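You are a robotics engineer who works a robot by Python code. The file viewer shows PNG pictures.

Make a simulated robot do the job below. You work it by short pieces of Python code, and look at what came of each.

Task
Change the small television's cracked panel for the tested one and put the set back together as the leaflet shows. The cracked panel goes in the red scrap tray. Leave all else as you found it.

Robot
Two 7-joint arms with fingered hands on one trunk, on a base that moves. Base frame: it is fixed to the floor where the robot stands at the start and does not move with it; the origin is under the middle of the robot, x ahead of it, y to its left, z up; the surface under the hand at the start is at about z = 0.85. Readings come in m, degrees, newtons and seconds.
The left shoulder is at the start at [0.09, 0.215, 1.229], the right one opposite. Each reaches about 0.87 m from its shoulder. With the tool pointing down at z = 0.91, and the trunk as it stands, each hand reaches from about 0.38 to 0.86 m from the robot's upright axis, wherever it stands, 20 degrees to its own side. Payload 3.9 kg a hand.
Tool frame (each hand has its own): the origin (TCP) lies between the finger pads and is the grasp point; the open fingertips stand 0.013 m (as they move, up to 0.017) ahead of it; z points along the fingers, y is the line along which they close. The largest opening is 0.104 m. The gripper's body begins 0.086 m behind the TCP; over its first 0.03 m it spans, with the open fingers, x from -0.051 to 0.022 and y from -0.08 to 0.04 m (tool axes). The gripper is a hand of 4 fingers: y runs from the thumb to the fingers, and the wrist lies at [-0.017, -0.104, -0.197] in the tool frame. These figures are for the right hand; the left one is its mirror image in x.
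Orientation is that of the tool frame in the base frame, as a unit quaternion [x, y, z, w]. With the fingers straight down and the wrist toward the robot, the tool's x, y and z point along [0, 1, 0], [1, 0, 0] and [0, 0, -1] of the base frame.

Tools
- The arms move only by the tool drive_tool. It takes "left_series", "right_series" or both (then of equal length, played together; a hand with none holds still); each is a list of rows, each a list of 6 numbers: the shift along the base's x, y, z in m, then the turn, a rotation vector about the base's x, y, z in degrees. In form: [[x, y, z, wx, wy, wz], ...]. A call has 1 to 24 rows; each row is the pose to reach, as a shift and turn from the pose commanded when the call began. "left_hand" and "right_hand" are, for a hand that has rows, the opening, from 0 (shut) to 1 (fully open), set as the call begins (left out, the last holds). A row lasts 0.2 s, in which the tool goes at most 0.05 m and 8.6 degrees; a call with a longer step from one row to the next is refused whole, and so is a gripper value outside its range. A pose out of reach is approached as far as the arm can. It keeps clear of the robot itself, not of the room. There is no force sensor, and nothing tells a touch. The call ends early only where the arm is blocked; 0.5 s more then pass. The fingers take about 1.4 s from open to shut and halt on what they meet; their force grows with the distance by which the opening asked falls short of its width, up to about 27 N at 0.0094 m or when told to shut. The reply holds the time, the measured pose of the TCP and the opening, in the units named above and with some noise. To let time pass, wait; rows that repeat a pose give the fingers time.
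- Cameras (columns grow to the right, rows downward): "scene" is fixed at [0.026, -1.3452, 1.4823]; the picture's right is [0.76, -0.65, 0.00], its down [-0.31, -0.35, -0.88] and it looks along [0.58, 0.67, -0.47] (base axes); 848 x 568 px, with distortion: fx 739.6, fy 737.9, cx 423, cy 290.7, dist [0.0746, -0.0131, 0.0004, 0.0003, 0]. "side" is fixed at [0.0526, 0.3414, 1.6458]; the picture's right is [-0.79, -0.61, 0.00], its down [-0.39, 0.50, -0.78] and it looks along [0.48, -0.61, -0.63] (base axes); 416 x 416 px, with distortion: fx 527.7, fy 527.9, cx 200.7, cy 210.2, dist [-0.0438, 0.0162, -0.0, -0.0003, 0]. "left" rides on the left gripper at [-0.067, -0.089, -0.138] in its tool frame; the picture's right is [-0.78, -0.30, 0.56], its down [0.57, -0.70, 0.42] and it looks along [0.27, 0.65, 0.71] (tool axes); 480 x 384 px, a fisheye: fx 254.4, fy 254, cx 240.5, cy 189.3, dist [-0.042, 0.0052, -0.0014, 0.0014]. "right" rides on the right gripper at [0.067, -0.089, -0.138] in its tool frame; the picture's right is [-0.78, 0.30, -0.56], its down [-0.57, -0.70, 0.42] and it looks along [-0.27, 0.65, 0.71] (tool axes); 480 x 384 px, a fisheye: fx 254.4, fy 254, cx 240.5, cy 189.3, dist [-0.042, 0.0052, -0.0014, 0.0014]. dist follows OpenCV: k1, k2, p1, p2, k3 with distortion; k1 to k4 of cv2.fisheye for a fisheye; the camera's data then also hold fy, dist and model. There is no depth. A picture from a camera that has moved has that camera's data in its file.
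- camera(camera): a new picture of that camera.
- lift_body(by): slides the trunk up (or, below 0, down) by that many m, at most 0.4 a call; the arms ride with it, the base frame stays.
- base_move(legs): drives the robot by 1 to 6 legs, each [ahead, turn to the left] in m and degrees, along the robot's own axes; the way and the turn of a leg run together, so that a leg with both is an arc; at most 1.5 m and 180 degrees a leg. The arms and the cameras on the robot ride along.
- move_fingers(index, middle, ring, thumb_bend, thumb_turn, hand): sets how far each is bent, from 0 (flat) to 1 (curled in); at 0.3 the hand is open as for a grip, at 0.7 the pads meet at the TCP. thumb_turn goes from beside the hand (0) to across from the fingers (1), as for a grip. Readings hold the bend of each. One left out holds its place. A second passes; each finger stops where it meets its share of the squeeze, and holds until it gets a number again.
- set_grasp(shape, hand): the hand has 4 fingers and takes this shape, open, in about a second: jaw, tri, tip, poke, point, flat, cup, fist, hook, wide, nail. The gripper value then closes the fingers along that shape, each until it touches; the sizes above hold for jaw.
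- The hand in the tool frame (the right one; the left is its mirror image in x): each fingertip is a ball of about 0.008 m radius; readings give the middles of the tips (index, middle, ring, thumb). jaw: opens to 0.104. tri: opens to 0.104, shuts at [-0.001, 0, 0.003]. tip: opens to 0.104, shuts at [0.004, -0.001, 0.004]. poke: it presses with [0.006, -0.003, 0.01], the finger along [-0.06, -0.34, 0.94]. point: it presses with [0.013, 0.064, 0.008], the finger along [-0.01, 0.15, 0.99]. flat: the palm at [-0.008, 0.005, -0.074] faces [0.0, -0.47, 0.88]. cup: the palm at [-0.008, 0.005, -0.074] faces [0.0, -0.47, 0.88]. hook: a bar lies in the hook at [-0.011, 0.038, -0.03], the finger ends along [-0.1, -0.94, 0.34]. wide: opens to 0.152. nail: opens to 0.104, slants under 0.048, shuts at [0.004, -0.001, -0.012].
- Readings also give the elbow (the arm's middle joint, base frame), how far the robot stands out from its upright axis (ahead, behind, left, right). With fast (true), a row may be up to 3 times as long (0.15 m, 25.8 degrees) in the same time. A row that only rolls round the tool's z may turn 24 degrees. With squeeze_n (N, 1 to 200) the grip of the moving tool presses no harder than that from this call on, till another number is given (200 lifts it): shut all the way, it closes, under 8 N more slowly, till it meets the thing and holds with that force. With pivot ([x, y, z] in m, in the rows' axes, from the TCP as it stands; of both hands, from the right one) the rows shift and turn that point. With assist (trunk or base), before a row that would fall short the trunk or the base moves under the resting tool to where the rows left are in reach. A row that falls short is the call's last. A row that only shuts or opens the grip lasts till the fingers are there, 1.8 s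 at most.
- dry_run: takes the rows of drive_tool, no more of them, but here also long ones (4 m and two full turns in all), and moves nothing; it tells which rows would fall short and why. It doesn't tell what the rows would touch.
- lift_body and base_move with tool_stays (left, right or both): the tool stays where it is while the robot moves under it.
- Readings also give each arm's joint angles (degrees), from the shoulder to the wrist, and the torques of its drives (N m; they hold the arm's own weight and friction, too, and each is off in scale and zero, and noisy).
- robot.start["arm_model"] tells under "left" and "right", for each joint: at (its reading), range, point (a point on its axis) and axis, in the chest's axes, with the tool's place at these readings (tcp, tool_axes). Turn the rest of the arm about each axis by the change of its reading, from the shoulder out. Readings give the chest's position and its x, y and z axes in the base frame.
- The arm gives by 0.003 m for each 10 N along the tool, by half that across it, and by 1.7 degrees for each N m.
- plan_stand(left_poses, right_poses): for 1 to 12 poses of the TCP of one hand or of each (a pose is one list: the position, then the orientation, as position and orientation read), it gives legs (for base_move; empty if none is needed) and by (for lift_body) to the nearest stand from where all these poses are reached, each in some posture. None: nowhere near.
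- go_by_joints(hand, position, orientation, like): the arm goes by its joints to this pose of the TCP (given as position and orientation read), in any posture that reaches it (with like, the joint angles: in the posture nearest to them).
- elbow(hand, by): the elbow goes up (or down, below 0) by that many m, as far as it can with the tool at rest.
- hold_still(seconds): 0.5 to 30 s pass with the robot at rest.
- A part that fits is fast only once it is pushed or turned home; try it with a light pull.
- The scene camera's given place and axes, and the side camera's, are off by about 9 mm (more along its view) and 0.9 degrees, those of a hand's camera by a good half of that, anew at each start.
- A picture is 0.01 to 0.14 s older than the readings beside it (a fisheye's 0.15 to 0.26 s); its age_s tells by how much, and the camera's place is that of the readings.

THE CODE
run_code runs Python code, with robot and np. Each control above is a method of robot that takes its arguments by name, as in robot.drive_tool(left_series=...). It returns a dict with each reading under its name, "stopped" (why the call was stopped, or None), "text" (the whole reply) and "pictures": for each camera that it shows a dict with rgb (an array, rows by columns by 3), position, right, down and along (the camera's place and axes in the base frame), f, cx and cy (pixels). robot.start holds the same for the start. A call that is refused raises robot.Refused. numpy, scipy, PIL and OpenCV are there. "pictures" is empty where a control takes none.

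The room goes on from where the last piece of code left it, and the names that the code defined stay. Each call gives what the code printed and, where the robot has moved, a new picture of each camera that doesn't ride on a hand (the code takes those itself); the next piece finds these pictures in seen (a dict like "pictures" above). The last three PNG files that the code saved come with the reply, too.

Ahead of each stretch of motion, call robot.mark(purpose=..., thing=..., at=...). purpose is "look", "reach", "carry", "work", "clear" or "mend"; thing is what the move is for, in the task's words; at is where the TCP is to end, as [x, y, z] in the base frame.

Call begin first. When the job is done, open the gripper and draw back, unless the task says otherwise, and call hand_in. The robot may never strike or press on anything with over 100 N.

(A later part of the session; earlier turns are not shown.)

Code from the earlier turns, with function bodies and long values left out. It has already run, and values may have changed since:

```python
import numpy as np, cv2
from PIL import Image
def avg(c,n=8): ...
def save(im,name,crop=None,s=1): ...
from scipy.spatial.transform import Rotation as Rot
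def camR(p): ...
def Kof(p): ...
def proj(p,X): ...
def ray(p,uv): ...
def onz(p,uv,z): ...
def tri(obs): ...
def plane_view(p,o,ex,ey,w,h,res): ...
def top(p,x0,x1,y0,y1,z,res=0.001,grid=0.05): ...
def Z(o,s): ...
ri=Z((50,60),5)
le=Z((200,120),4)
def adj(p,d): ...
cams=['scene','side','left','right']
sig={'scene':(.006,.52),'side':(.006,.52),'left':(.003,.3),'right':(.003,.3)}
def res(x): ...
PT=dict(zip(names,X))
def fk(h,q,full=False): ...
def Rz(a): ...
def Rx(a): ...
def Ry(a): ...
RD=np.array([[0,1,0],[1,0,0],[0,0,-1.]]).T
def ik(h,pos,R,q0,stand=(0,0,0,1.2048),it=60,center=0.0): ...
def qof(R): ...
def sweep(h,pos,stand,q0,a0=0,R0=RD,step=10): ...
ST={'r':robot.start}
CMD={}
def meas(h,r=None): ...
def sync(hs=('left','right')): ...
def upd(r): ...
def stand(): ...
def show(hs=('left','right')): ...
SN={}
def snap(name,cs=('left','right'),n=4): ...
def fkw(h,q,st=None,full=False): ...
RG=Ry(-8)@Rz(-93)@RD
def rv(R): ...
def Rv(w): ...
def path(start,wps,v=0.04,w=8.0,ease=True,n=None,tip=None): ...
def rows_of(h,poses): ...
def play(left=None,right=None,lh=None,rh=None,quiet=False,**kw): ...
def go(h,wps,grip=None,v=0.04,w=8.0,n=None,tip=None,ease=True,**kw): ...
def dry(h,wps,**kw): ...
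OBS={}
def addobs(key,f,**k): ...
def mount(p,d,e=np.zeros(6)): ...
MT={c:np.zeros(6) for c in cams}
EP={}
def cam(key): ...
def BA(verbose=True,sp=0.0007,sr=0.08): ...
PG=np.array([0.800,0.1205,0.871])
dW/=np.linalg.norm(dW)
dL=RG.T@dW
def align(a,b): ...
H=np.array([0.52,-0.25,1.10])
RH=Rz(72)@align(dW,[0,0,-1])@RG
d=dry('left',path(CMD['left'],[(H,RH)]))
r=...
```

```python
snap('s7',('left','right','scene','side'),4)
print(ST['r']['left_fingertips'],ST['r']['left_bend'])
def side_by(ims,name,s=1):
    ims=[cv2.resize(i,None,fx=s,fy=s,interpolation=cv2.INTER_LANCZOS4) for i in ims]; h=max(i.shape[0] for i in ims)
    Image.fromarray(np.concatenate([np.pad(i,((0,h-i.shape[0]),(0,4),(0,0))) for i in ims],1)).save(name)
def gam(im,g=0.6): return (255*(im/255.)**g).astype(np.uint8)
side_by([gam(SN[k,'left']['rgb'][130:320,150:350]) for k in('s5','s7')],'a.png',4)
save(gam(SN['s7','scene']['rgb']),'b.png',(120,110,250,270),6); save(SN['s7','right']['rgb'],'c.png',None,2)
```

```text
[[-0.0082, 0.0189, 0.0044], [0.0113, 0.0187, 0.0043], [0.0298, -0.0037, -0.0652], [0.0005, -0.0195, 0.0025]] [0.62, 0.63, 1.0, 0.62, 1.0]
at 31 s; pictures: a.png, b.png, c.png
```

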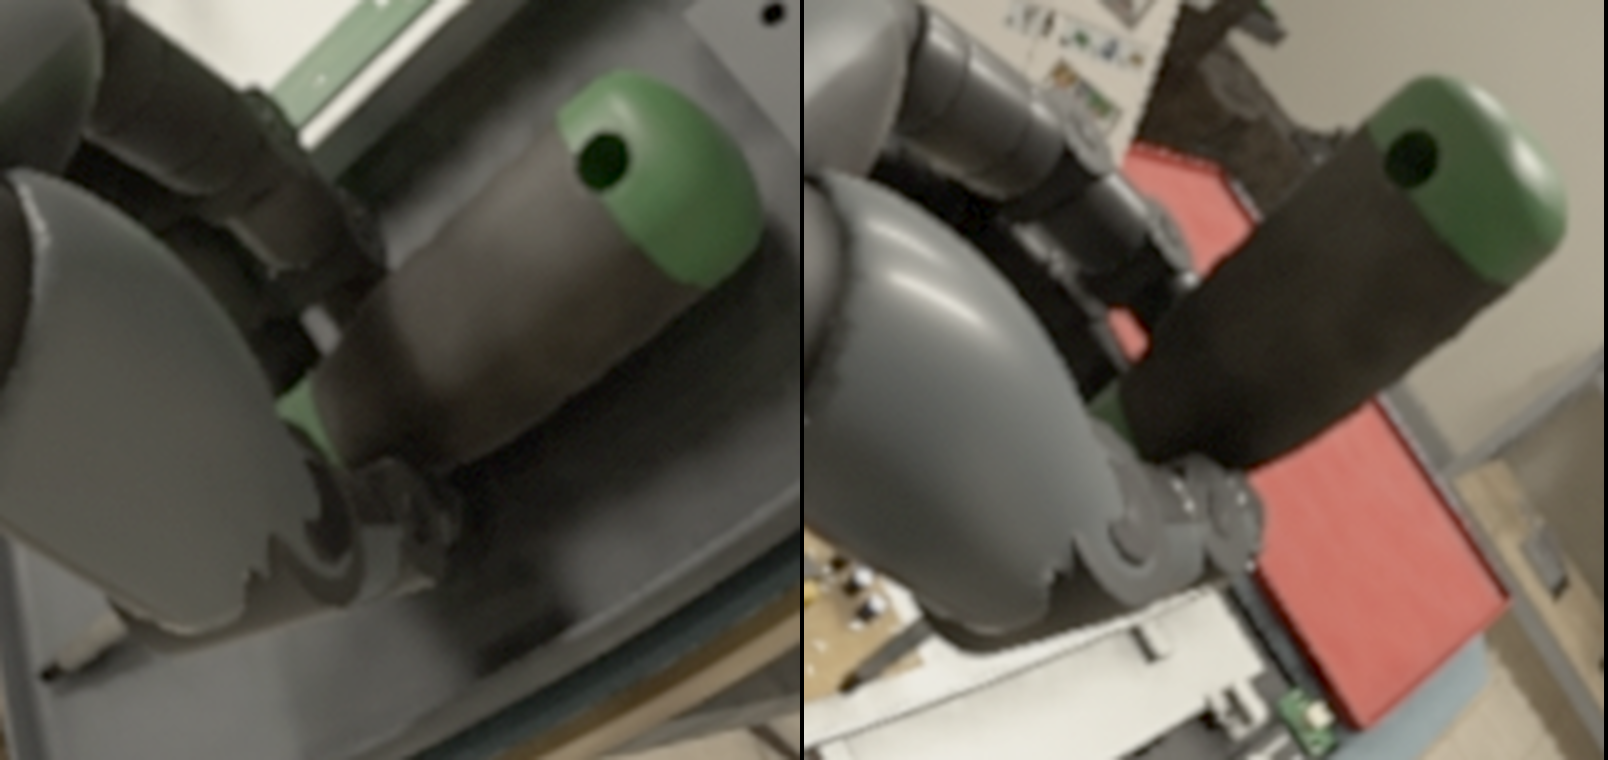

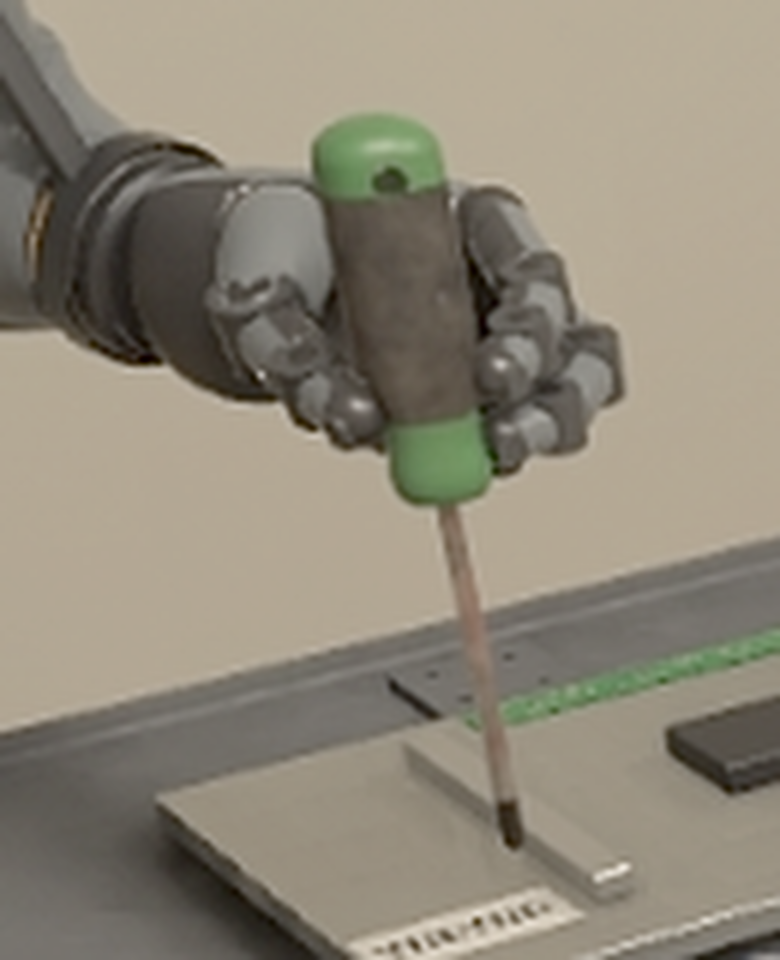

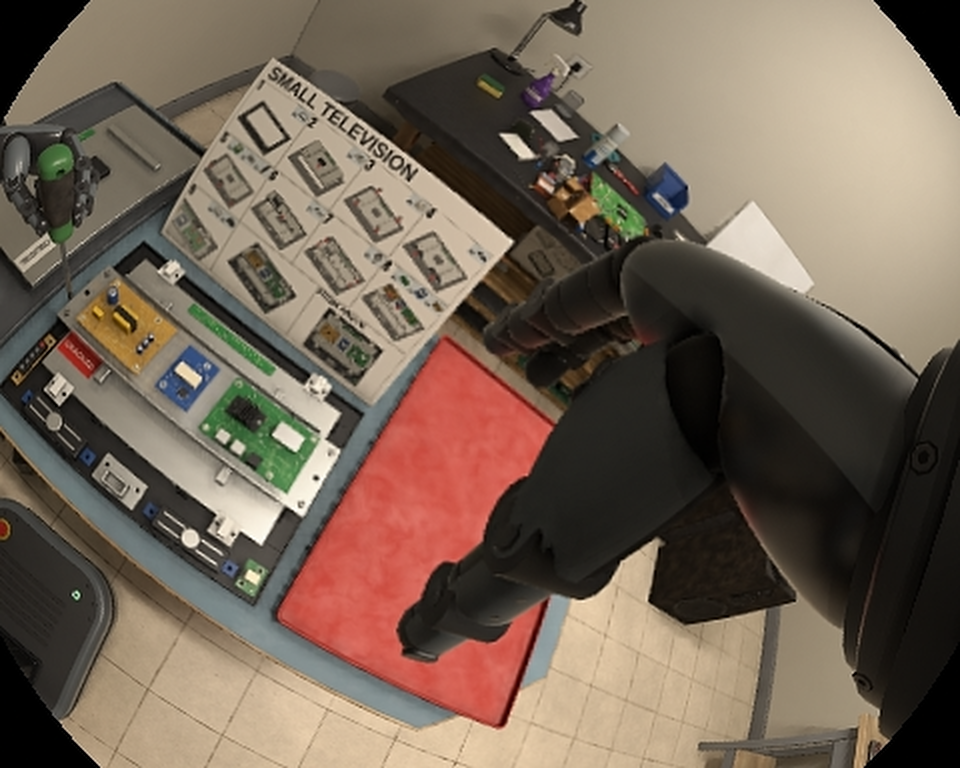

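```python
st=stand(); RR=Rz(60)@RD; tgt=[0.50,-0.40,1.27]
qr,e=ik('right',tgt,RR,[10,30,10,110,40,-95,-40],st,center=0.1,it=150); print(np.round(qr),e)
q2,e=ik('right',[0.52,-0.25,1.14],RR,qr,st,center=0.1,it=150); print(np.round(q2),e)
robot.mark(purpose='reach',thing='screwdriver',at=[0.52,-0.25,1.14])
try:
    r=upd(robot.go_by_joints(hand='right',position=tgt,orientation=qof(RR),like=[float(x) for x in qr]))
    CMD['right']=(np.array(tgt),RR.copy()); 
    r=upd(robot.set_grasp(shape='tri',hand='right')); show()
    snap('s8',('left','right','scene','side'),4); save(gam(SN['s8','right']['rgb'],0.8),'a.png',None,2.5)
except robot.Refused as ex: print('refused',ex)
```

```text
[  10.   34.    7.  142.   71. -106.  -12.] 9.815322255728054e-05
[  9.  26. -30. 131.  38. -85.  -9.] 1.7245735103043275e-05
left [ 0.5185 -0.2498  1.0987] w 0.0187 q [1.2, 24.4, -27.4, 105.8, 95.3, -44.7, 9.3]  err mm [-1.5  0.2 -1.3] deg [-0.09 -0.19 -0.28]
right [ 0.5008 -0.4     1.2709] w 0.1039 q [6.1, 58.3, 5.4, 142.1, 83.7, -85.0, -8.0]  err mm [0.8 0.  0.9] deg [-0.08  0.14 -0.13]
t 37.6 stand [ 0.0801 -0.2017 -0.063   1.4444]
at 38 s; pictures: scene, side, a.png
```

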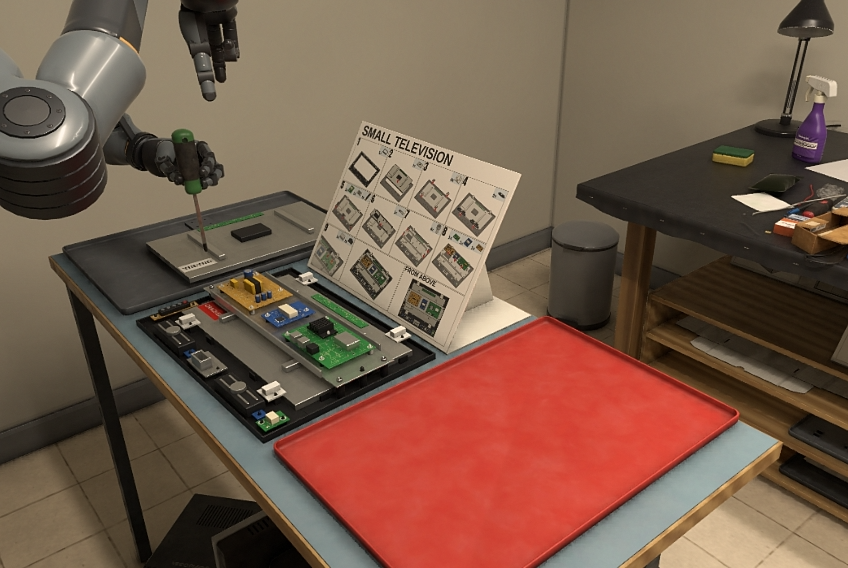

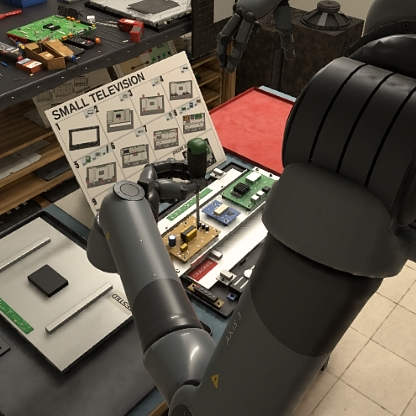

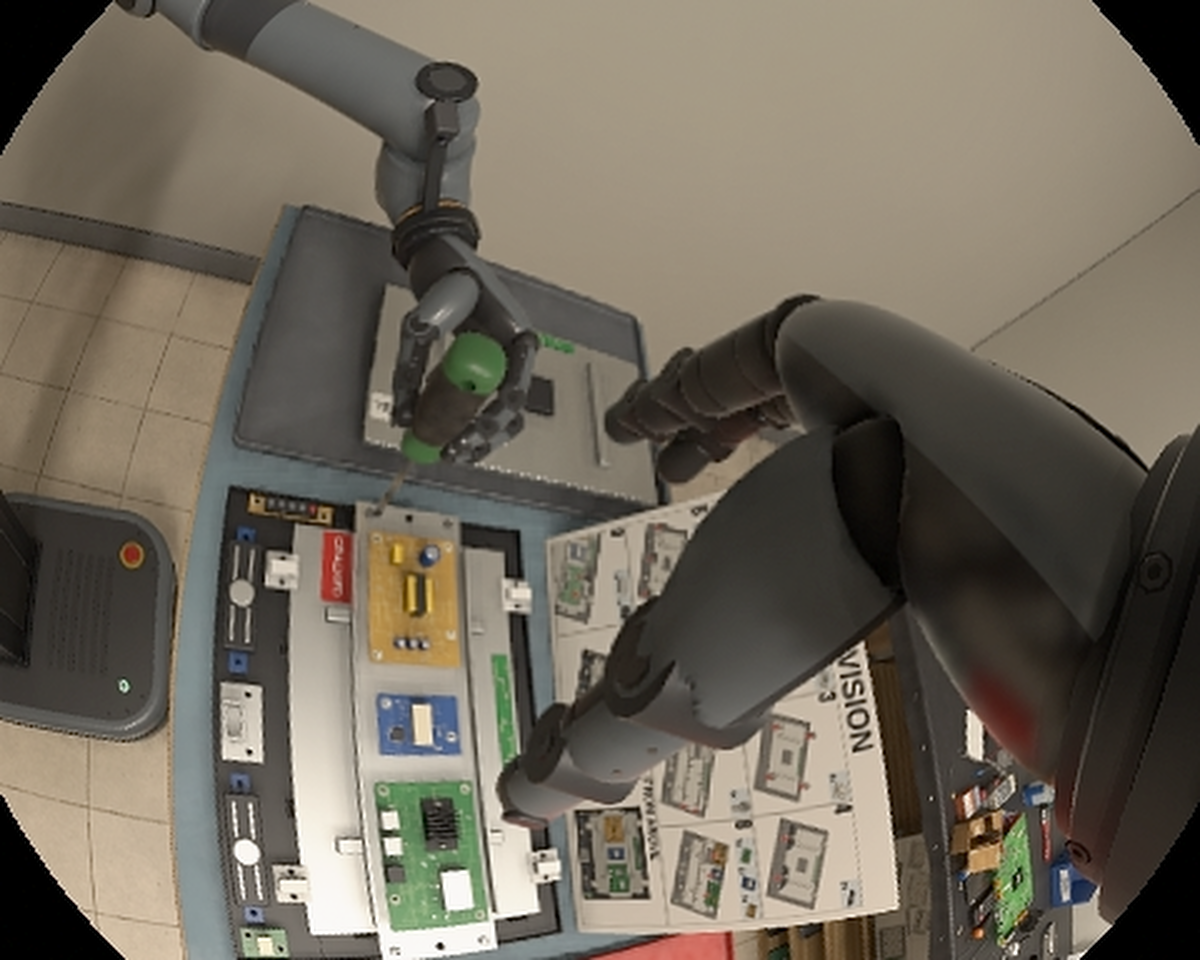

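```python
for k in SN:
    if k[1] in('left','right'):
        p=SN[k]; t,R=meas(k[1],p['rd']); tf,Rf=fkw(k[1],p['rd'][k[1]+'_joint angles'],(p['rd']['chest position'][0],p['rd']['chest position'][1],np.degrees(np.arctan2(p['rd']['chest axes'][0][1],p['rd']['chest axes'][0][0])),p['rd']['chest position'][2]))
        s=''
        if 'cmd' in p: s=np.round(1000*p['cmd'][1].T@(p['position']-p['cmd'][0]),1)
        print(k,p['position'],np.round(1000*R.T@(p['position']-t),1),s,np.round(rv(R.T@camR(p)),2),np.round(1000*(tf-t),1))
pl=SN['s7','right']
save(pl['rgb'],'a.png',(60,20,270,220),5)
```

```text
('s0', 'left') [ 0.4999 -0.1397  1.3408] [ -68.5  -88.3 -137.5]  [ -36.01  -46.97 -139.82] [ 1.  -0.6 -0.2]
('s0', 'right') [ 0.2477 -0.335   1.222 ] [  66.8  -91.3 -138.9]  [-36.14  47.06 140.06] [-1.  -0.7  0.9]
('s1', 'left') [ 0.456  -0.5591  1.34  ] [ -67.7  -88.3 -138.3] [ -67.7  -88.3 -138.3] [ -36.1   -46.8  -139.78] [-0.9  0.6  0.3]
('s1', 'right') [ 0.1409 -0.6135  1.2228] [  66.   -92.1 -138.4] [  66.   -92.1 -138.4] [-36.16  46.98 139.74] [-1.6  0.7 -0.2]
('s2', 'left') [0.6188 0.2016 1.2278] [ -66.8  -88.9 -138.2] [ -67.3  -88.2 -137.9] [ -36.02  -46.98 -139.77] [ 0.2 -0.1  0.1]
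('s3', 'left') [0.7035 0.2068 1.0928] [ -65.8  -88.6 -137.7] [ -67.6  -87.4 -137.9] [ -35.97  -46.96 -139.77] [ 0.2 -0.6 -0.2]
('s4', 'left') [0.7185 0.2125 0.9975] [ -67.8  -89.5 -137.3] [ -67.8  -88.6 -136.6] [ -35.99  -47.06 -139.9 ] [-0.4 -0.4  0.4]
('s5', 'left') [0.7185 0.2121 0.9972] [ -67.7  -89.5 -137.3] [ -67.9  -88.2 -136.3] [ -35.97  -47.03 -139.91] [-0.8  0.2  0.3]
('s6', 'left') [0.7197 0.2116 1.2366] [ -66.5  -90.1 -137.4] [ -66.7  -87.7 -135.6] [ -36.02  -47.07 -139.88] [0.5 0.  0.6]
('s7', 'left') [ 0.4819 -0.1016  1.1909] [ -68.5  -89.3 -138.3] [ -66.8  -90.8 -137.9] [ -36.23  -47.14 -139.77] [-0.1  1.3  0.7]
('s7', 'right') [ 0.3275 -0.5362  1.4616] [  67.4  -92.1 -137.1] [  67.4  -92.1 -137.1] [-35.97  47.04 139.74] [-0.7  1.7  0.2]
('s8', 'left') [ 0.4822 -0.1017  1.1909] [ -68.5  -89.3 -138.2] [ -66.8  -90.5 -138. ] [ -36.24  -47.11 -139.77] [-1.  -0.   0.2]
('s8', 'right') [ 0.397  -0.4436  1.4082] [  68.1  -90.1 -137. ] [  67.4  -89.3 -138.2] [-35.88  47.12 139.79] [-0.9 -0.2 -0.6]
at 38 s; pictures: a.png
```

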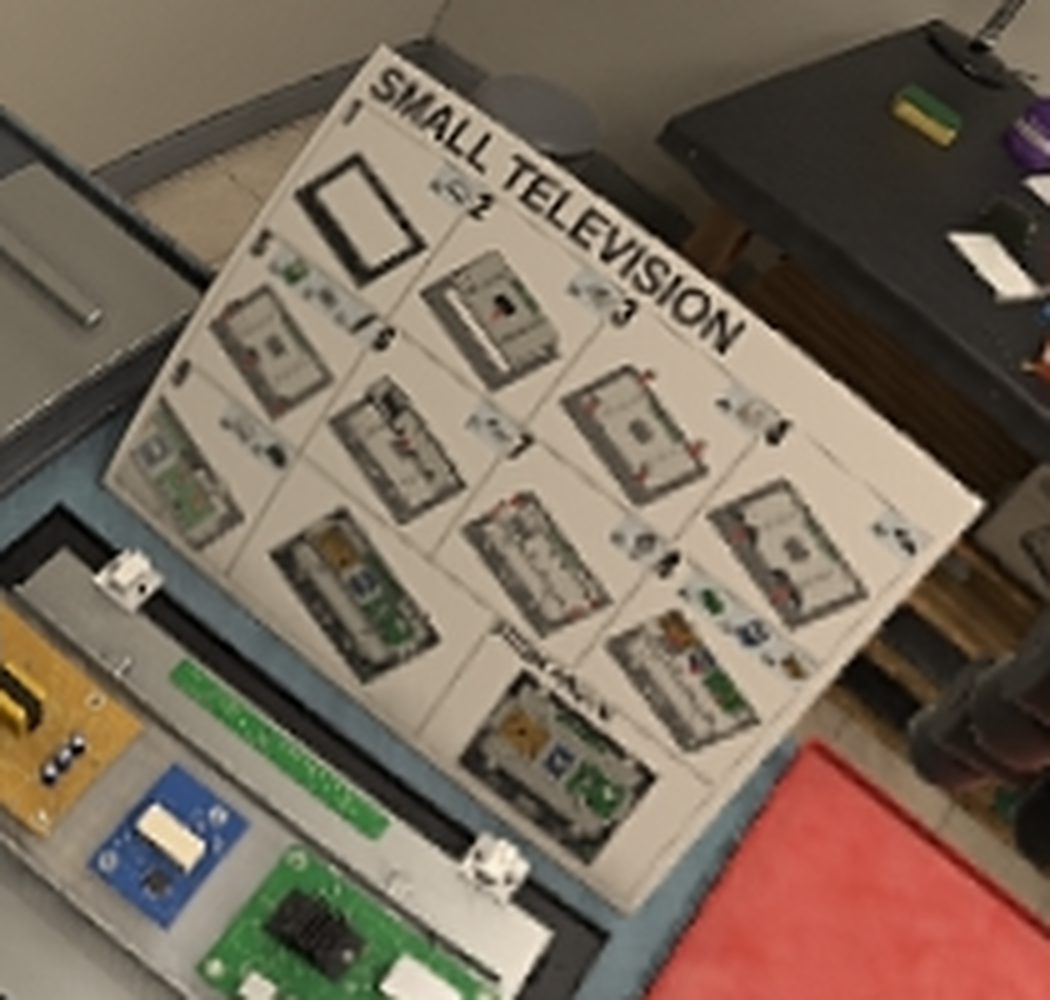

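```python
z5=Z((60,20),5); z4=Z((290,100),4)
LRc,e1=tri([(cam(('s7','right')),z5(627,914)),(cam(('s0','scene')),z4(628,1015))]); TRc,e2=tri([(cam(('s7','right')),z5(985,503)),(cam(('s0','scene')),z4(925,297))]); TLc,e3=tri([(cam(('s7','right')),z5(382,44)),(cam(('s0','scene')),z4(290,85))]); LLc,e4=tri([(cam(('s7','right')),z5(105,483)),(cam(('s0','scene')),z4(70,665))])
print(LRc,TRc,TLc,LLc,e1,e2,e3,e4)
lex=(TRc-TLc+LRc-LLc); lex/=np.linalg.norm(lex); ley=(LLc-TLc+LRc-TRc); ley-=lex*(ley@lex); ley/=np.linalg.norm(ley)
LM={}
def lm(n,X,size,ref,ex=(0,-1,0),ey=(-1,0,0),grp='fix'):
    PT[n]=np.array(X,float); LM[n]=dict(size=size,ref=ref,ex=np.array(ex,float),ey=np.array(ey,float),grp=grp,uv=proj(cam(ref),X)[0])
    OBS.setdefault(ref,{})[n]=LM[n]['uv']
for i,(u,v) in enumerate([(120,70),(380,70),(600,70),(820,70),(185,300),(525,300),(860,300),(1195,300),(185,620),(525,620),(860,620),(1195,620),(200,480),(1220,480),(170,950),(600,920),(1110,930),(1000,790),(250,790),(680,150),(1020,150),(1020,470),(680,470)]):
    a=u/1400;b=v/1100; lm('L%d'%i,(TLc*(1-a)+TRc*a)*(1-b)+(LLc*(1-a)+LRc*a)*b,0.055,('s7','right'),lex,ley)
def patch(key,X,ex,ey,size,res):
    n=int(round(size/res))|1; o=X-(n//2)*res*(ex+ey)
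    return plane_view(cam(key),o,ex,ey,(n+.5)*res,(n+.5)*res,res)
def match(key,n,search=0.006,thr=0.8):
    L=LM[n]; X=PT[n]; p=cam(key); v=p['position']-X; nrm=np.cross(L['ey'],L['ex']); dist=np.linalg.norm(v)
    if v@nrm/dist<0.3 or -v@p['along']/dist<0.4: return None
    uv=proj(p,X)[0]; hh,ww=p['rgb'].shape[:2]
    if not(8<uv[0]<ww-8 and 8<uv[1]<hh-8): return None
    pr=cam(L['ref']); rr=ray(pr,L['uv'])[0]; Xr=pr['position']+rr*((X-pr['position'])@nrm)/(rr@nrm)
    res=L['size']/50
    T=patch(L['ref'],Xr,L['ex'],L['ey'],L['size'],res).astype(np.float32); I=patch(key,X,L['ex'],L['ey'],L['size']+2*search,res).astype(np.float32)
    def prep(a): a=np.log(a+20); a=cv2.GaussianBlur(a,(0,0),1.0); return a-a.mean((0,1))
    S=cv2.matchTemplate(prep(I),prep(T),cv2.TM_CCOEFF_NORMED); j,i=np.unravel_index(S.argmax(),S.shape)
    if S[j,i]<thr or not(0<i<S.shape[1]-1 and 0<j<S.shape[0]-1): return None
    di=0.5*(S[j,i-1]-S[j,i+1])/(S[j,i-1]-2*S[j,i]+S[j,i+1]); dj=0.5*(S[j-1,i]-S[j+1,i])/(S[j-1,i]-2*S[j,i]+S[j+1,i])
    Y=X+res*((i+di-S.shape[1]//2)*L['ex']+(j+dj-S.shape[0]//2)*L['ey'])
    return proj(p,Y)[0],S[j,i]
DEAD=set()
def automatch(keys,names=None,**kw):
    for key in keys:
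        c=0
        for n in (names or LM):
            if LM[n]['ref']==key or (names is None and LM[n]['grp'] in DEAD): continue
            m=match(key,n,**kw)
            if m: OBS.setdefault(key,{})[n]=m[0]; c+=1
            elif key in OBS: OBS[key].pop(n,None)
        print(key,c,end='; ')
    print()
def BA(verbose=1,sp=0.0007,sr=0.08,its=8):
    keys=[k for k in OBS if len(OBS[k])]; hk=[k for k in keys if k[1] in('left','right')]
    cnt={}
    for k in keys:
        for n in OBS[k]: cnt[n]=cnt.get(n,0)+1
    nm=sorted(n for n in cnt if cnt[n]>=2); ni={n:i for i,n in enumerate(nm)}
    for n in nm:
        if n not in PT: PT[n]=tri([(cam(k),OBS[k][n]) for k in keys if n in OBS[k]])[0]
    o1=24+6*len(hk); N=o1+3*len(nm)
    x=np.r_[np.concatenate([MT[c] for c in cams]),np.concatenate([EP.get(k,np.zeros(6)) for k in hk]),np.concatenate([PT[n] for n in nm])]
    pw=np.zeros(N)
    for i,c in enumerate(cams): pw[6*i:6*i+3]=1/sig[c][0]**2; pw[6*i+3:6*i+6]=1/np.radians(sig[c][1]*1.5)**2
    for i in range(len(hk)): pw[24+6*i:27+6*i]=1/sp**2; pw[27+6*i:30+6*i]=1/np.radians(sr)**2
    for it in range(its):
        Hs=np.diag(pw+1e-2); g=-pw*x; ER={}
        for k in keys:
            ns=[n for n in OBS[k] if n in ni]
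            if not ns: continue
            ii=np.array([ni[n] for n in ns]); X=x[o1:].reshape(-1,3)[ii]; uv=np.array([OBS[k][n] for n in ns]); ci=6*cams.index(k[1])
            idx=list(range(ci,ci+6))+(list(range(24+6*hk.index(k),30+6*hk.index(k))) if k in hk else [])
            f=lambda c_,X_:proj(mount(SN[k],c_[:6],c_[6:] if len(c_)>6 else np.zeros(6)),X_)
            c0=x[idx]; u0=f(c0,X); e=uv-u0; J=np.zeros((len(ns),2,len(idx)+3*len(ns)))
            for j in range(len(idx)): c1=c0.copy(); c1[j]+=1e-6; J[:,:,j]=(f(c1,X)-u0)/1e-6
            for j in range(3):
                d=np.zeros(3); d[j]=1e-6; J[np.arange(len(ns)),:,len(idx)+3*np.arange(len(ns))+j]=(f(c0,X+d)-u0)/1e-6
            sg=np.array([0.15 if n in LM else 0.45 for n in ns]); en=np.linalg.norm(e,axis=1); w=1/sg**2/(1+(en/sg/(2 if it>1 else 10))**2)
            Jf=J.reshape(-1,J.shape[2]); wf=np.repeat(w,2); full=np.r_[idx,(o1+3*ii[:,None]+np.arange(3)).ravel()]
            Hs[np.ix_(full,full)]+=Jf.T@(Jf*wf[:,None]); g[full]+=Jf.T@(wf*e.ravel()); ER[k]=dict(zip(ns,en))
        x=x+np.linalg.solve(Hs,g)
    cov=np.sqrt(np.diag(np.linalg.inv(Hs)))
    for i,c in enumerate(cams):
        MT[c]=x[6*i:6*i+6]
        if verbose: print(c,np.round(MT[c][:3]*1000,1),np.round(np.degrees(MT[c][3:]),2),'+-',np.round(cov[6*i:6*i+3]*1000,1),np.round(np.degrees(cov[6*i+3:6*i+6]),2))
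    for i,k in enumerate(hk):
        EP[k]=x[24+6*i:30+6*i]
        if verbose>1 and k in ER: print(k,np.round(EP[k][:3]*1000,1),np.round(np.degrees(EP[k][3:]),2),len(ER[k]),'med',round(np.median(list(ER[k].values())),2))
    for n in nm: PT[n]=x[o1+3*ni[n]:o1+3*ni[n]+3]
    return ER
R8=('s8','right'); R0=('s0','right'); R7=('s7','right'); L3=('s3','left')
def at(key,uv,z): return onz(cam(key),uv,z)[0]
lm('cracked',at(R0,ri(428,428),0.866),0.04,R0,grp='panel')
lm('tested',at(('s0','left'),le(630,665),0.8715),0.045,('s0','left'),grp='tested')
for n in('h1','h2','h3','h4'): lm('p'+n,PT[n],0.014,('s4','left'),grp='block')
for i,(u,v) in enumerate([(232,571),(513,786),(775,964)]): lm('tab%d'%i,at(R0,ri(u,v),0.866),0.022,R0,grp='tv')
lm('dskL',PT['spL'],0.034,R0,grp='tv'); lm('dskR',PT['spR'],0.034,R8,grp='tv')
for i,n in enumerate(('tg1','tg4')): lm('tgs%d'%i,PT[n]+[0.004*(1-2*i),0.004,0],0.028,L3,grp='tested')
lm('gsL',[0.667,-0.343,0.8665],0.03,R8,grp='panel')
for n in('blN','blF'): lm('p'+n,PT[n],0.018,R0,grp='chassis')
for i,(u,v) in enumerate([(455,293),(690,472),(727,330),(946,672)]): lm('bh%d'%i,at(R0,ri(u,v),0.893),0.018,R0,grp='chassis')
KEYS=[k for k in SN if k[1] in('left','right') and k not in(('s5','left'),('s8','left'))]+[('s0','scene'),('s0','side')]
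for rep in range(2):
    automatch(KEYS,search=0.008 if rep==0 else 0.004); ER=BA(1+rep)
for n in ['sLN','sLF','sRN','sRF','pinL','pinR','h1','h2','h3','h4','cracked','tested','tab0','tab1','tab2','dskL','dskR','pLN','pLF','pRN','pRF']: print(n,np.round(PT[n],4))
```

```text
[ 0.71845625 -0.62816816  0.8532445 ] [ 0.86555072 -0.63698091  1.11729713] [ 0.88709962 -0.21786075  1.11634454] [ 0.73767451 -0.2126527   0.85593878] [array([ 0.2, -0.2]), array([-0.3,  0.3])] [array([ 0.1, -0.1]), array([-0.1,  0.1])] [array([-0.,  0.]), array([ 0. , -0.1])] [array([ 0., -0.]), array([-0.,  0.])]
('s0', 'left') 23; ('s0', 'right') 18; ('s1', 'left') 11; ('s1', 'right') 3; ('s2', 'left') 17; ('s3', 'left') 10; ('s4', 'left') 1; ('s6', 'left') 15; ('s7', 'left') 12; ('s7', 'right') 11; ('s8', 'right') 16; ('s0', 'scene') 29; ('s0', 'side') 18; 
scene [-0.8 -2.2  0.7] [0.29 1.08 1.61] +- [1.5 1.6 1.5] [0.07 0.06 0.06]
side [0.6 6.7 1.9] [-0.15  0.36 -0.31] +- [1.9 1.9 1.4] [0.09 0.09 0.07]
left [-2.8  4.8  2.1] [0.27 0.4  0.13] +- [0.6 0.7 0.7] [0.06 0.06 0.06]
right [0.2 3.9 0.8] [-0.06  0.49  0.34] +- [0.8 0.8 0.8] [0.07 0.07 0.07]
('s0', 'left') 23; ('s0', 'right') 18; ('s1', 'left') 11; ('s1', 'right') 4; ('s2', 'left') 20; ('s3', 'left') 10; ('s4', 'left') 1; ('s6', 'left') 16; ('s7', 'left') 13; ('s7', 'right') 12; ('s8', 'right') 16; ('s0', 'scene') 29; ('s0', 'side') 19; 
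scene [-0.8 -1.6  0.9] [0.32 1.08 1.61] +- [1.5 1.6 1.5] [0.07 0.06 0.06]
side [0.4 7.1 2.2] [-0.13  0.37 -0.31] +- [1.9 1.9 1.4] [0.09 0.09 0.07]
left [-2.8  4.8  2.4] [0.27 0.4  0.13] +- [0.6 0.7 0.7] [0.06 0.06 0.06]
right [0.1 4.2 0.9] [-0.05  0.49  0.35] +- [0.8 0.8 0.8] [0.07 0.07 0.07]
('s0', 'right') [-0.4  0.2 -0.5] [-0.02  0.04  0.07] 49 med 0.13
('s0', 'left') [-0.3  0.5 -0.7] [ 0.08  0.03 -0.03] 49 med 0.11
('s1', 'left') [-0.1 -0.   0.1] [-0.03  0.03  0.06] 22 med 0.16
('s1', 'right') [0.2 0.1 0.1] [ 0.   -0.02  0.05] 12 med 0.18
('s2', 'left') [ 0.4 -0.  -0.6] [ 0.05 -0.07 -0.01] 39 med 0.19
('s3', 'left') [-0.8  0.6  0.8] [-0.08  0.09 -0.05] 33 med 0.12
('s7', 'right') [ 0.3 -0.5  0.8] [ 0.04 -0.08 -0.11] 35 med 0.08
('s4', 'left') [ 0.5 -0.8  0.1] [ 0.   -0.02  0.05] 5 med 0.07
('s8', 'right') [-0.1 -0.1 -0.5] [-0.06 -0.   -0.02] 18 med 0.1
('s6', 'left') [-0.   0.3  0.2] [ 0.07 -0.04 -0.08] 16 med 0.08
('s7', 'left') [ 0.3 -0.2  0.3] [-0.05  0.08  0.09] 13 med 0.06
sLN [ 0.5351 -0.214   0.8824]
sLF [ 0.6153 -0.2168  0.8828]
sRN [ 0.5238 -0.6078  0.8827]
sRF [ 0.6044 -0.6101  0.8826]
pinL [ 0.5753 -0.2154  0.8821]
pinR [ 0.564  -0.6087  0.883 ]
h1 [0.6748 0.112  0.8595]
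h2 [0.7047 0.11   0.8592]
h3 [0.677  0.1425 0.8599]
h4 [0.7066 0.1406 0.86  ]
cracked [ 0.5091 -0.2638  0.8638]
tested [ 0.5683 -0.0949  0.8729]
tab0 [ 0.4216 -0.2435  0.8605]
tab1 [ 0.4186 -0.3572  0.86  ]
tab2 [ 0.4153 -0.4584  0.8609]
dskL [ 0.4218 -0.3006  0.8772]
dskR [ 0.4118 -0.5181  0.8777]
pLN [ 0.468  -0.2273  0.8648]
pLF [ 0.6801 -0.2332  0.8637]
pRN [ 0.4586 -0.592   0.8629]
pRF [ 0.6703 -0.5982  0.8637]
at 38 s; pictures: none, as the robot has not moved
```

```python
def strip(p,tip,butt,w=0.05,res=0.0003,pad=0.015,ticks=True):
    tip=np.array(tip,float); butt=np.array(butt,float); d=(tip-butt); Ln=np.linalg.norm(d); d/=Ln
    v=(tip+butt)/2-p['position']; ex=np.cross(d,v); ex/=np.linalg.norm(ex)
    im=gam(plane_view(p,butt-d*pad-ex*w/2,ex,d,w,Ln+2*pad,res),0.7).copy()
    c=int(w/2/res)
    if ticks:
        for s_ in np.arange(0,Ln+1e-3,0.02):
            r=int((s_+pad)/res); cv2.line(im,(c,r-3),(c,r+3),(255,0,255),1); cv2.line(im,(0,r),(8,r),(255,0,255),1)
        r=int((Ln+pad)/res); cv2.line(im,(0,r),(25,r),(0,255,255),1)
    return im,ex
SN['s8','scene']=SN['s8','scene']
zz=Z((120,110),6)
tipX,e=tri([(cam(('s7','scene')),zz(516,850)),(cam(('s7','right')),(70/2,294/2))]); print(tipX,e)
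p_,R_=meas('left'); d0=R_@dL; butt=p_+R_@(RG.T@(np.array([0.722,0.1245,0.870])-PG)); tip=butt+0.2*d0; print(butt,tip)
ks=[('s8','scene'),('s8','side'),('s7','right'),('s8','right'),('s7','left')]
S_=[strip(cam(k),tip,butt,res=0.00025) for k in ks]; side_by([s[0] for s in S_],'a.png'); print([np.round(s[1],2) for s in S_])
```

```text
[ 0.52154136 -0.25007047  0.96761711] [array([ 0.8, -0.3]), array([-0.5,  0.3])]
[ 0.5171746  -0.25367845  1.17670129] [ 0.5178475  -0.25400382  0.97670268]
[array([ 0.91, -0.41,  0.  ]), array([-0.79, -0.61, -0.  ]), array([ 0.83, -0.55,  0.  ]), array([ 0.85, -0.52,  0.  ]), array([-0.97, -0.23, -0.  ])]
at 38 s; pictures: a.png
```

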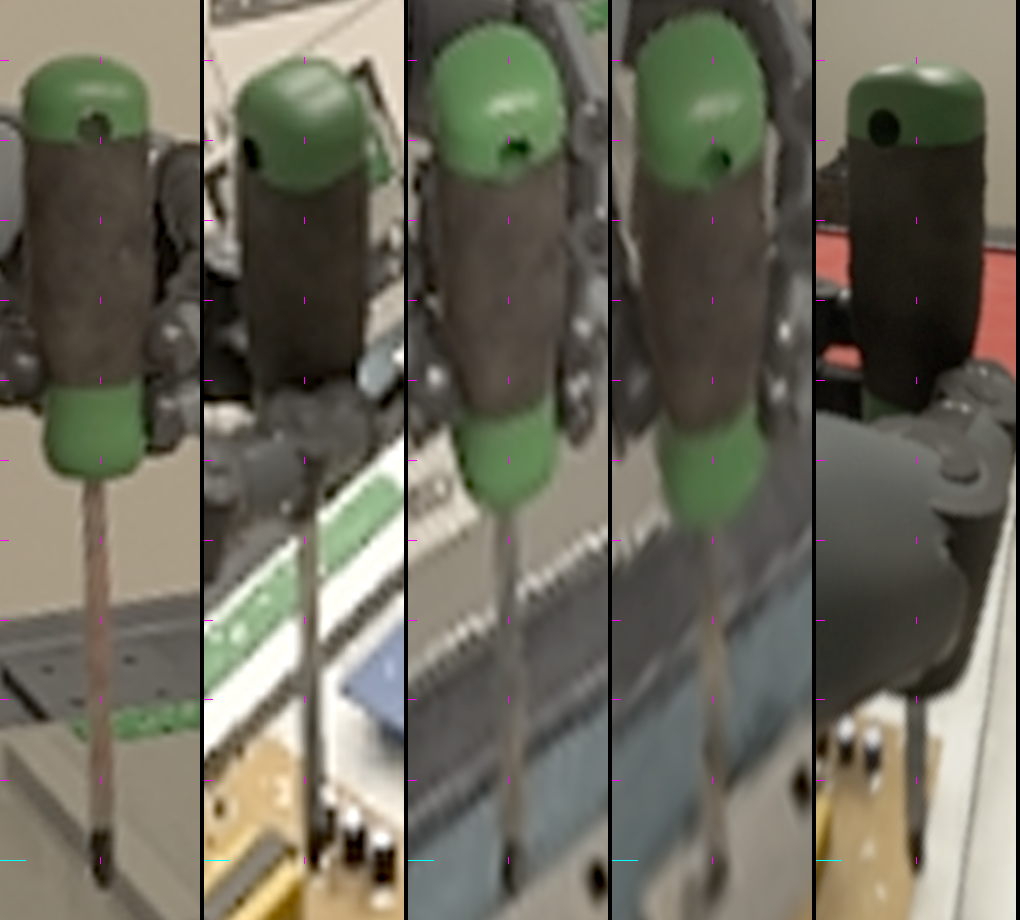

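```python
butt=np.array([0.5156,-0.2499,1.176]); tip=np.array([0.5177,-0.2555,0.971]); dD=(tip-butt)/np.linalg.norm(tip-butt)
RR=align([0,0,-1],dD)@Rz(65)@RD
pre=butt-dD*0.022-RR@np.array([-0.001,0.001,0])
go('right',[(pre+[0,-0.02,0.025],RR),(pre,RR)],grip=0.56,v=0.035)
print(ST['r']['right_fingertips'])
snap('s9',('left','right','scene','side'),4)
def draw(key,pts,crop=None,s=4,g=0.7,col=(255,0,255)):
    p=cam(key) if isinstance(key,tuple) else key; im=p['rgb']; uv=proj(p,pts) if len(pts) else []
    if crop is None: crop=(0,0,im.shape[1],im.shape[0])
    im=gam(cv2.resize(im[crop[1]:crop[3],crop[0]:crop[2]],None,fx=s,fy=s,interpolation=cv2.INTER_LANCZOS4),g).copy()
    for u in uv: cv2.drawMarker(im,(int(round((u[0]-crop[0]+.5)*s-.5)),int(round((u[1]-crop[1]+.5)*s-.5))),col,cv2.MARKER_CROSS,7,1)
    return im
def tips(h): p,R=meas(h); return np.array(ST['r'][h+'_fingertips'])@R.T+p
p_,R_=meas('right'); ax=[p_+R_@[-0.001,0.001,z] for z in(0,0.022,0.042,0.1,0.227)]
side_by([draw(('s9','right'),np.r_[tips('right'),ax],(170,120,330,340),4),draw(('s9','left'),np.r_[tips('right'),ax],(220,60,420,280),4)],'a.png')
side_by([draw(('s9','scene'),np.r_[tips('right'),ax],(120,60,250,260),4),draw(('s9','side'),np.r_[tips('right'),ax],(140,70,270,270),4)],'b.png')
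```

```text
right [ 0.5148 -0.2504  1.1968] w 0.0596 q [25.5, 46.9, -35.3, 136.7, 56.4, -77.8, 4.1]  err mm [ 0.8 -0.6 -1.2] deg [ 0.05  0.1  -0.29]
t 39.3 stand [ 0.0799 -0.2017 -0.063   1.4447]
[[0.0096, 0.0359, 0.003], [-0.0114, 0.0358, 0.0039], [-0.0301, -0.0071, -0.0522], [0.0003, -0.0388, 0.0035]]
at 39 s; pictures: scene, side, a.png, b.png
```

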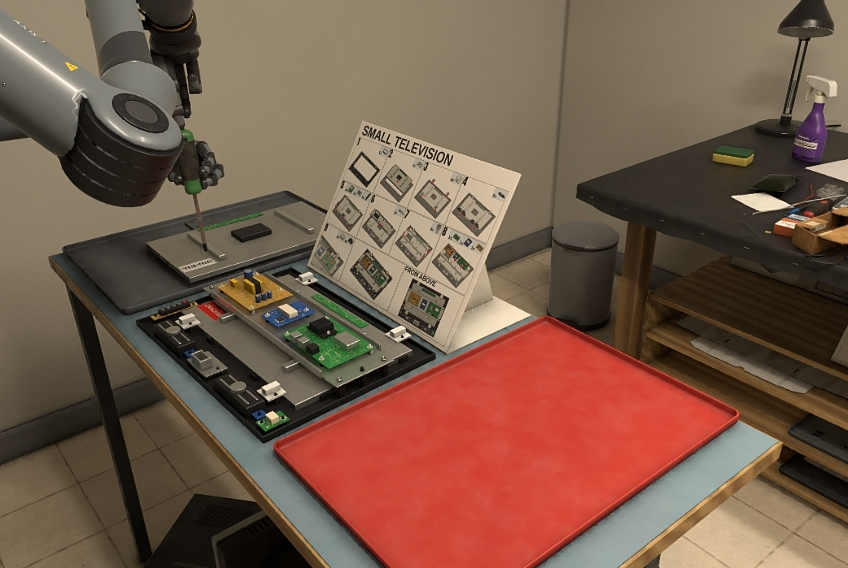

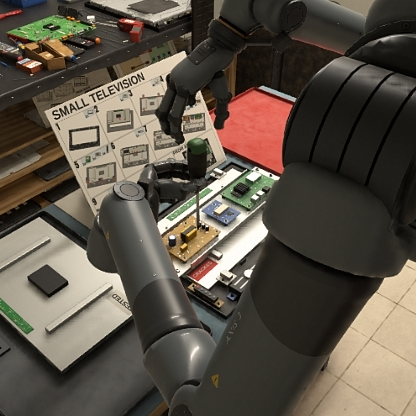

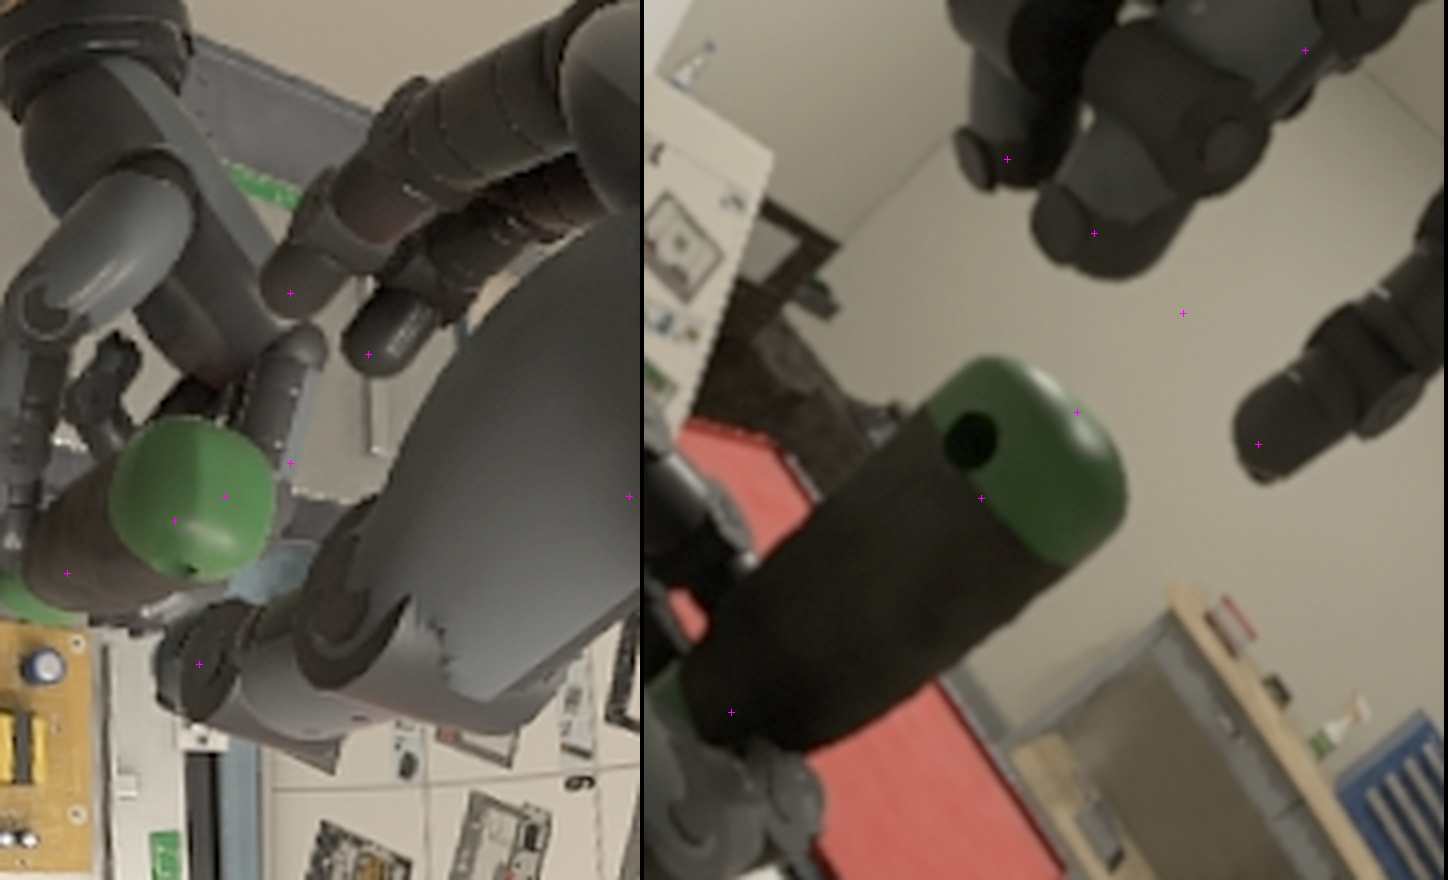

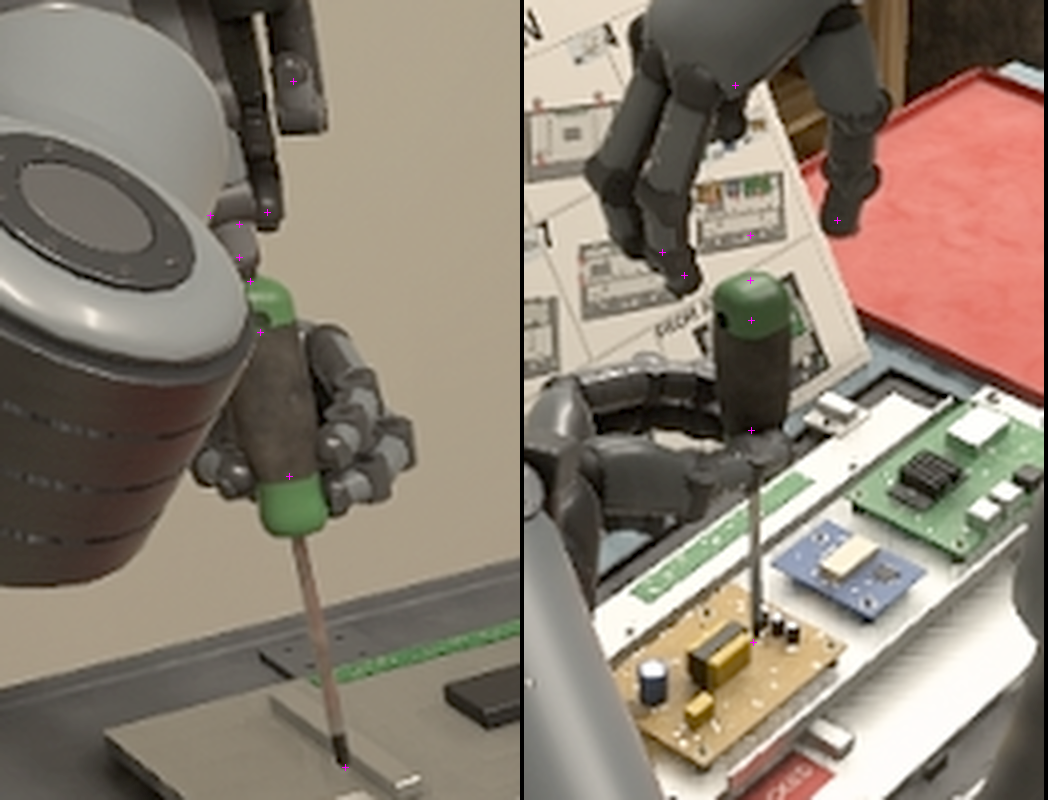

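```python
PR=butt+dD*0.042-RR@np.array([-0.001,0.001,0])
go('right',[(PR,RR)],grip=0.46,v=0.02)
r=go('right',[(PR,RR)],grip=0.0)
print(r['right_fingertips'],r['right_bend'])
show(('left',))
snap('s10',('left','right','scene','side'),4)
p_,R_=meas('right'); ax=[p_+R_@[-0.001,0.001,z] for z in(-0.042,0,0.06,0.163)]
side_by([draw(('s10','right'),np.r_[tips('right'),ax],(140,120,330,340),4),draw(('s10','left'),np.r_[tips('right'),ax],(220,60,420,280),4)],'a.png')
side_by([draw(('s10','scene'),np.r_[tips('right'),ax],(120,60,250,260),4),draw(('s10','side'),np.r_[tips('right'),ax],(140,70,270,270),4)],'b.png')
```

```text
right [ 0.5147 -0.2519  1.1338] w 0.0475 q [20.0, 46.5, -40.7, 132.5, 49.5, -70.3, -0.1]  err mm [-0.  -0.4 -0.2] deg [ 0.05  0.1  -0.29]
t 40.7 stand [ 0.0801 -0.2017 -0.063   1.4447]
right [ 0.5144 -0.2523  1.134 ] w 0.0221 q [19.8, 46.6, -40.6, 132.7, 49.5, -70.2, -0.1]  err mm [-0.3 -0.8 -0. ] deg [ 0.05  0.1  -0.29]
t 42.6 stand [ 0.0801 -0.2016 -0.063   1.4446]
[[0.0077, 0.0185, 0.0044], [-0.0106, 0.0202, 0.0038], [-0.0296, -0.0074, -0.0599], [-0.0003, -0.0193, 0.0025]] [0.62, 0.6, 0.99, 0.61, 1.0]
left [ 0.5183 -0.2503  1.0986] w 0.0187 q [1.2, 24.3, -27.5, 105.8, 95.2, -44.6, 9.3]  err mm [-1.7 -0.3 -1.4] deg [-0.09 -0.19 -0.28]
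t 42.6 stand [ 0.0801 -0.2016 -0.063   1.4446]
at 43 s; pictures: scene, side, a.png, b.png
```

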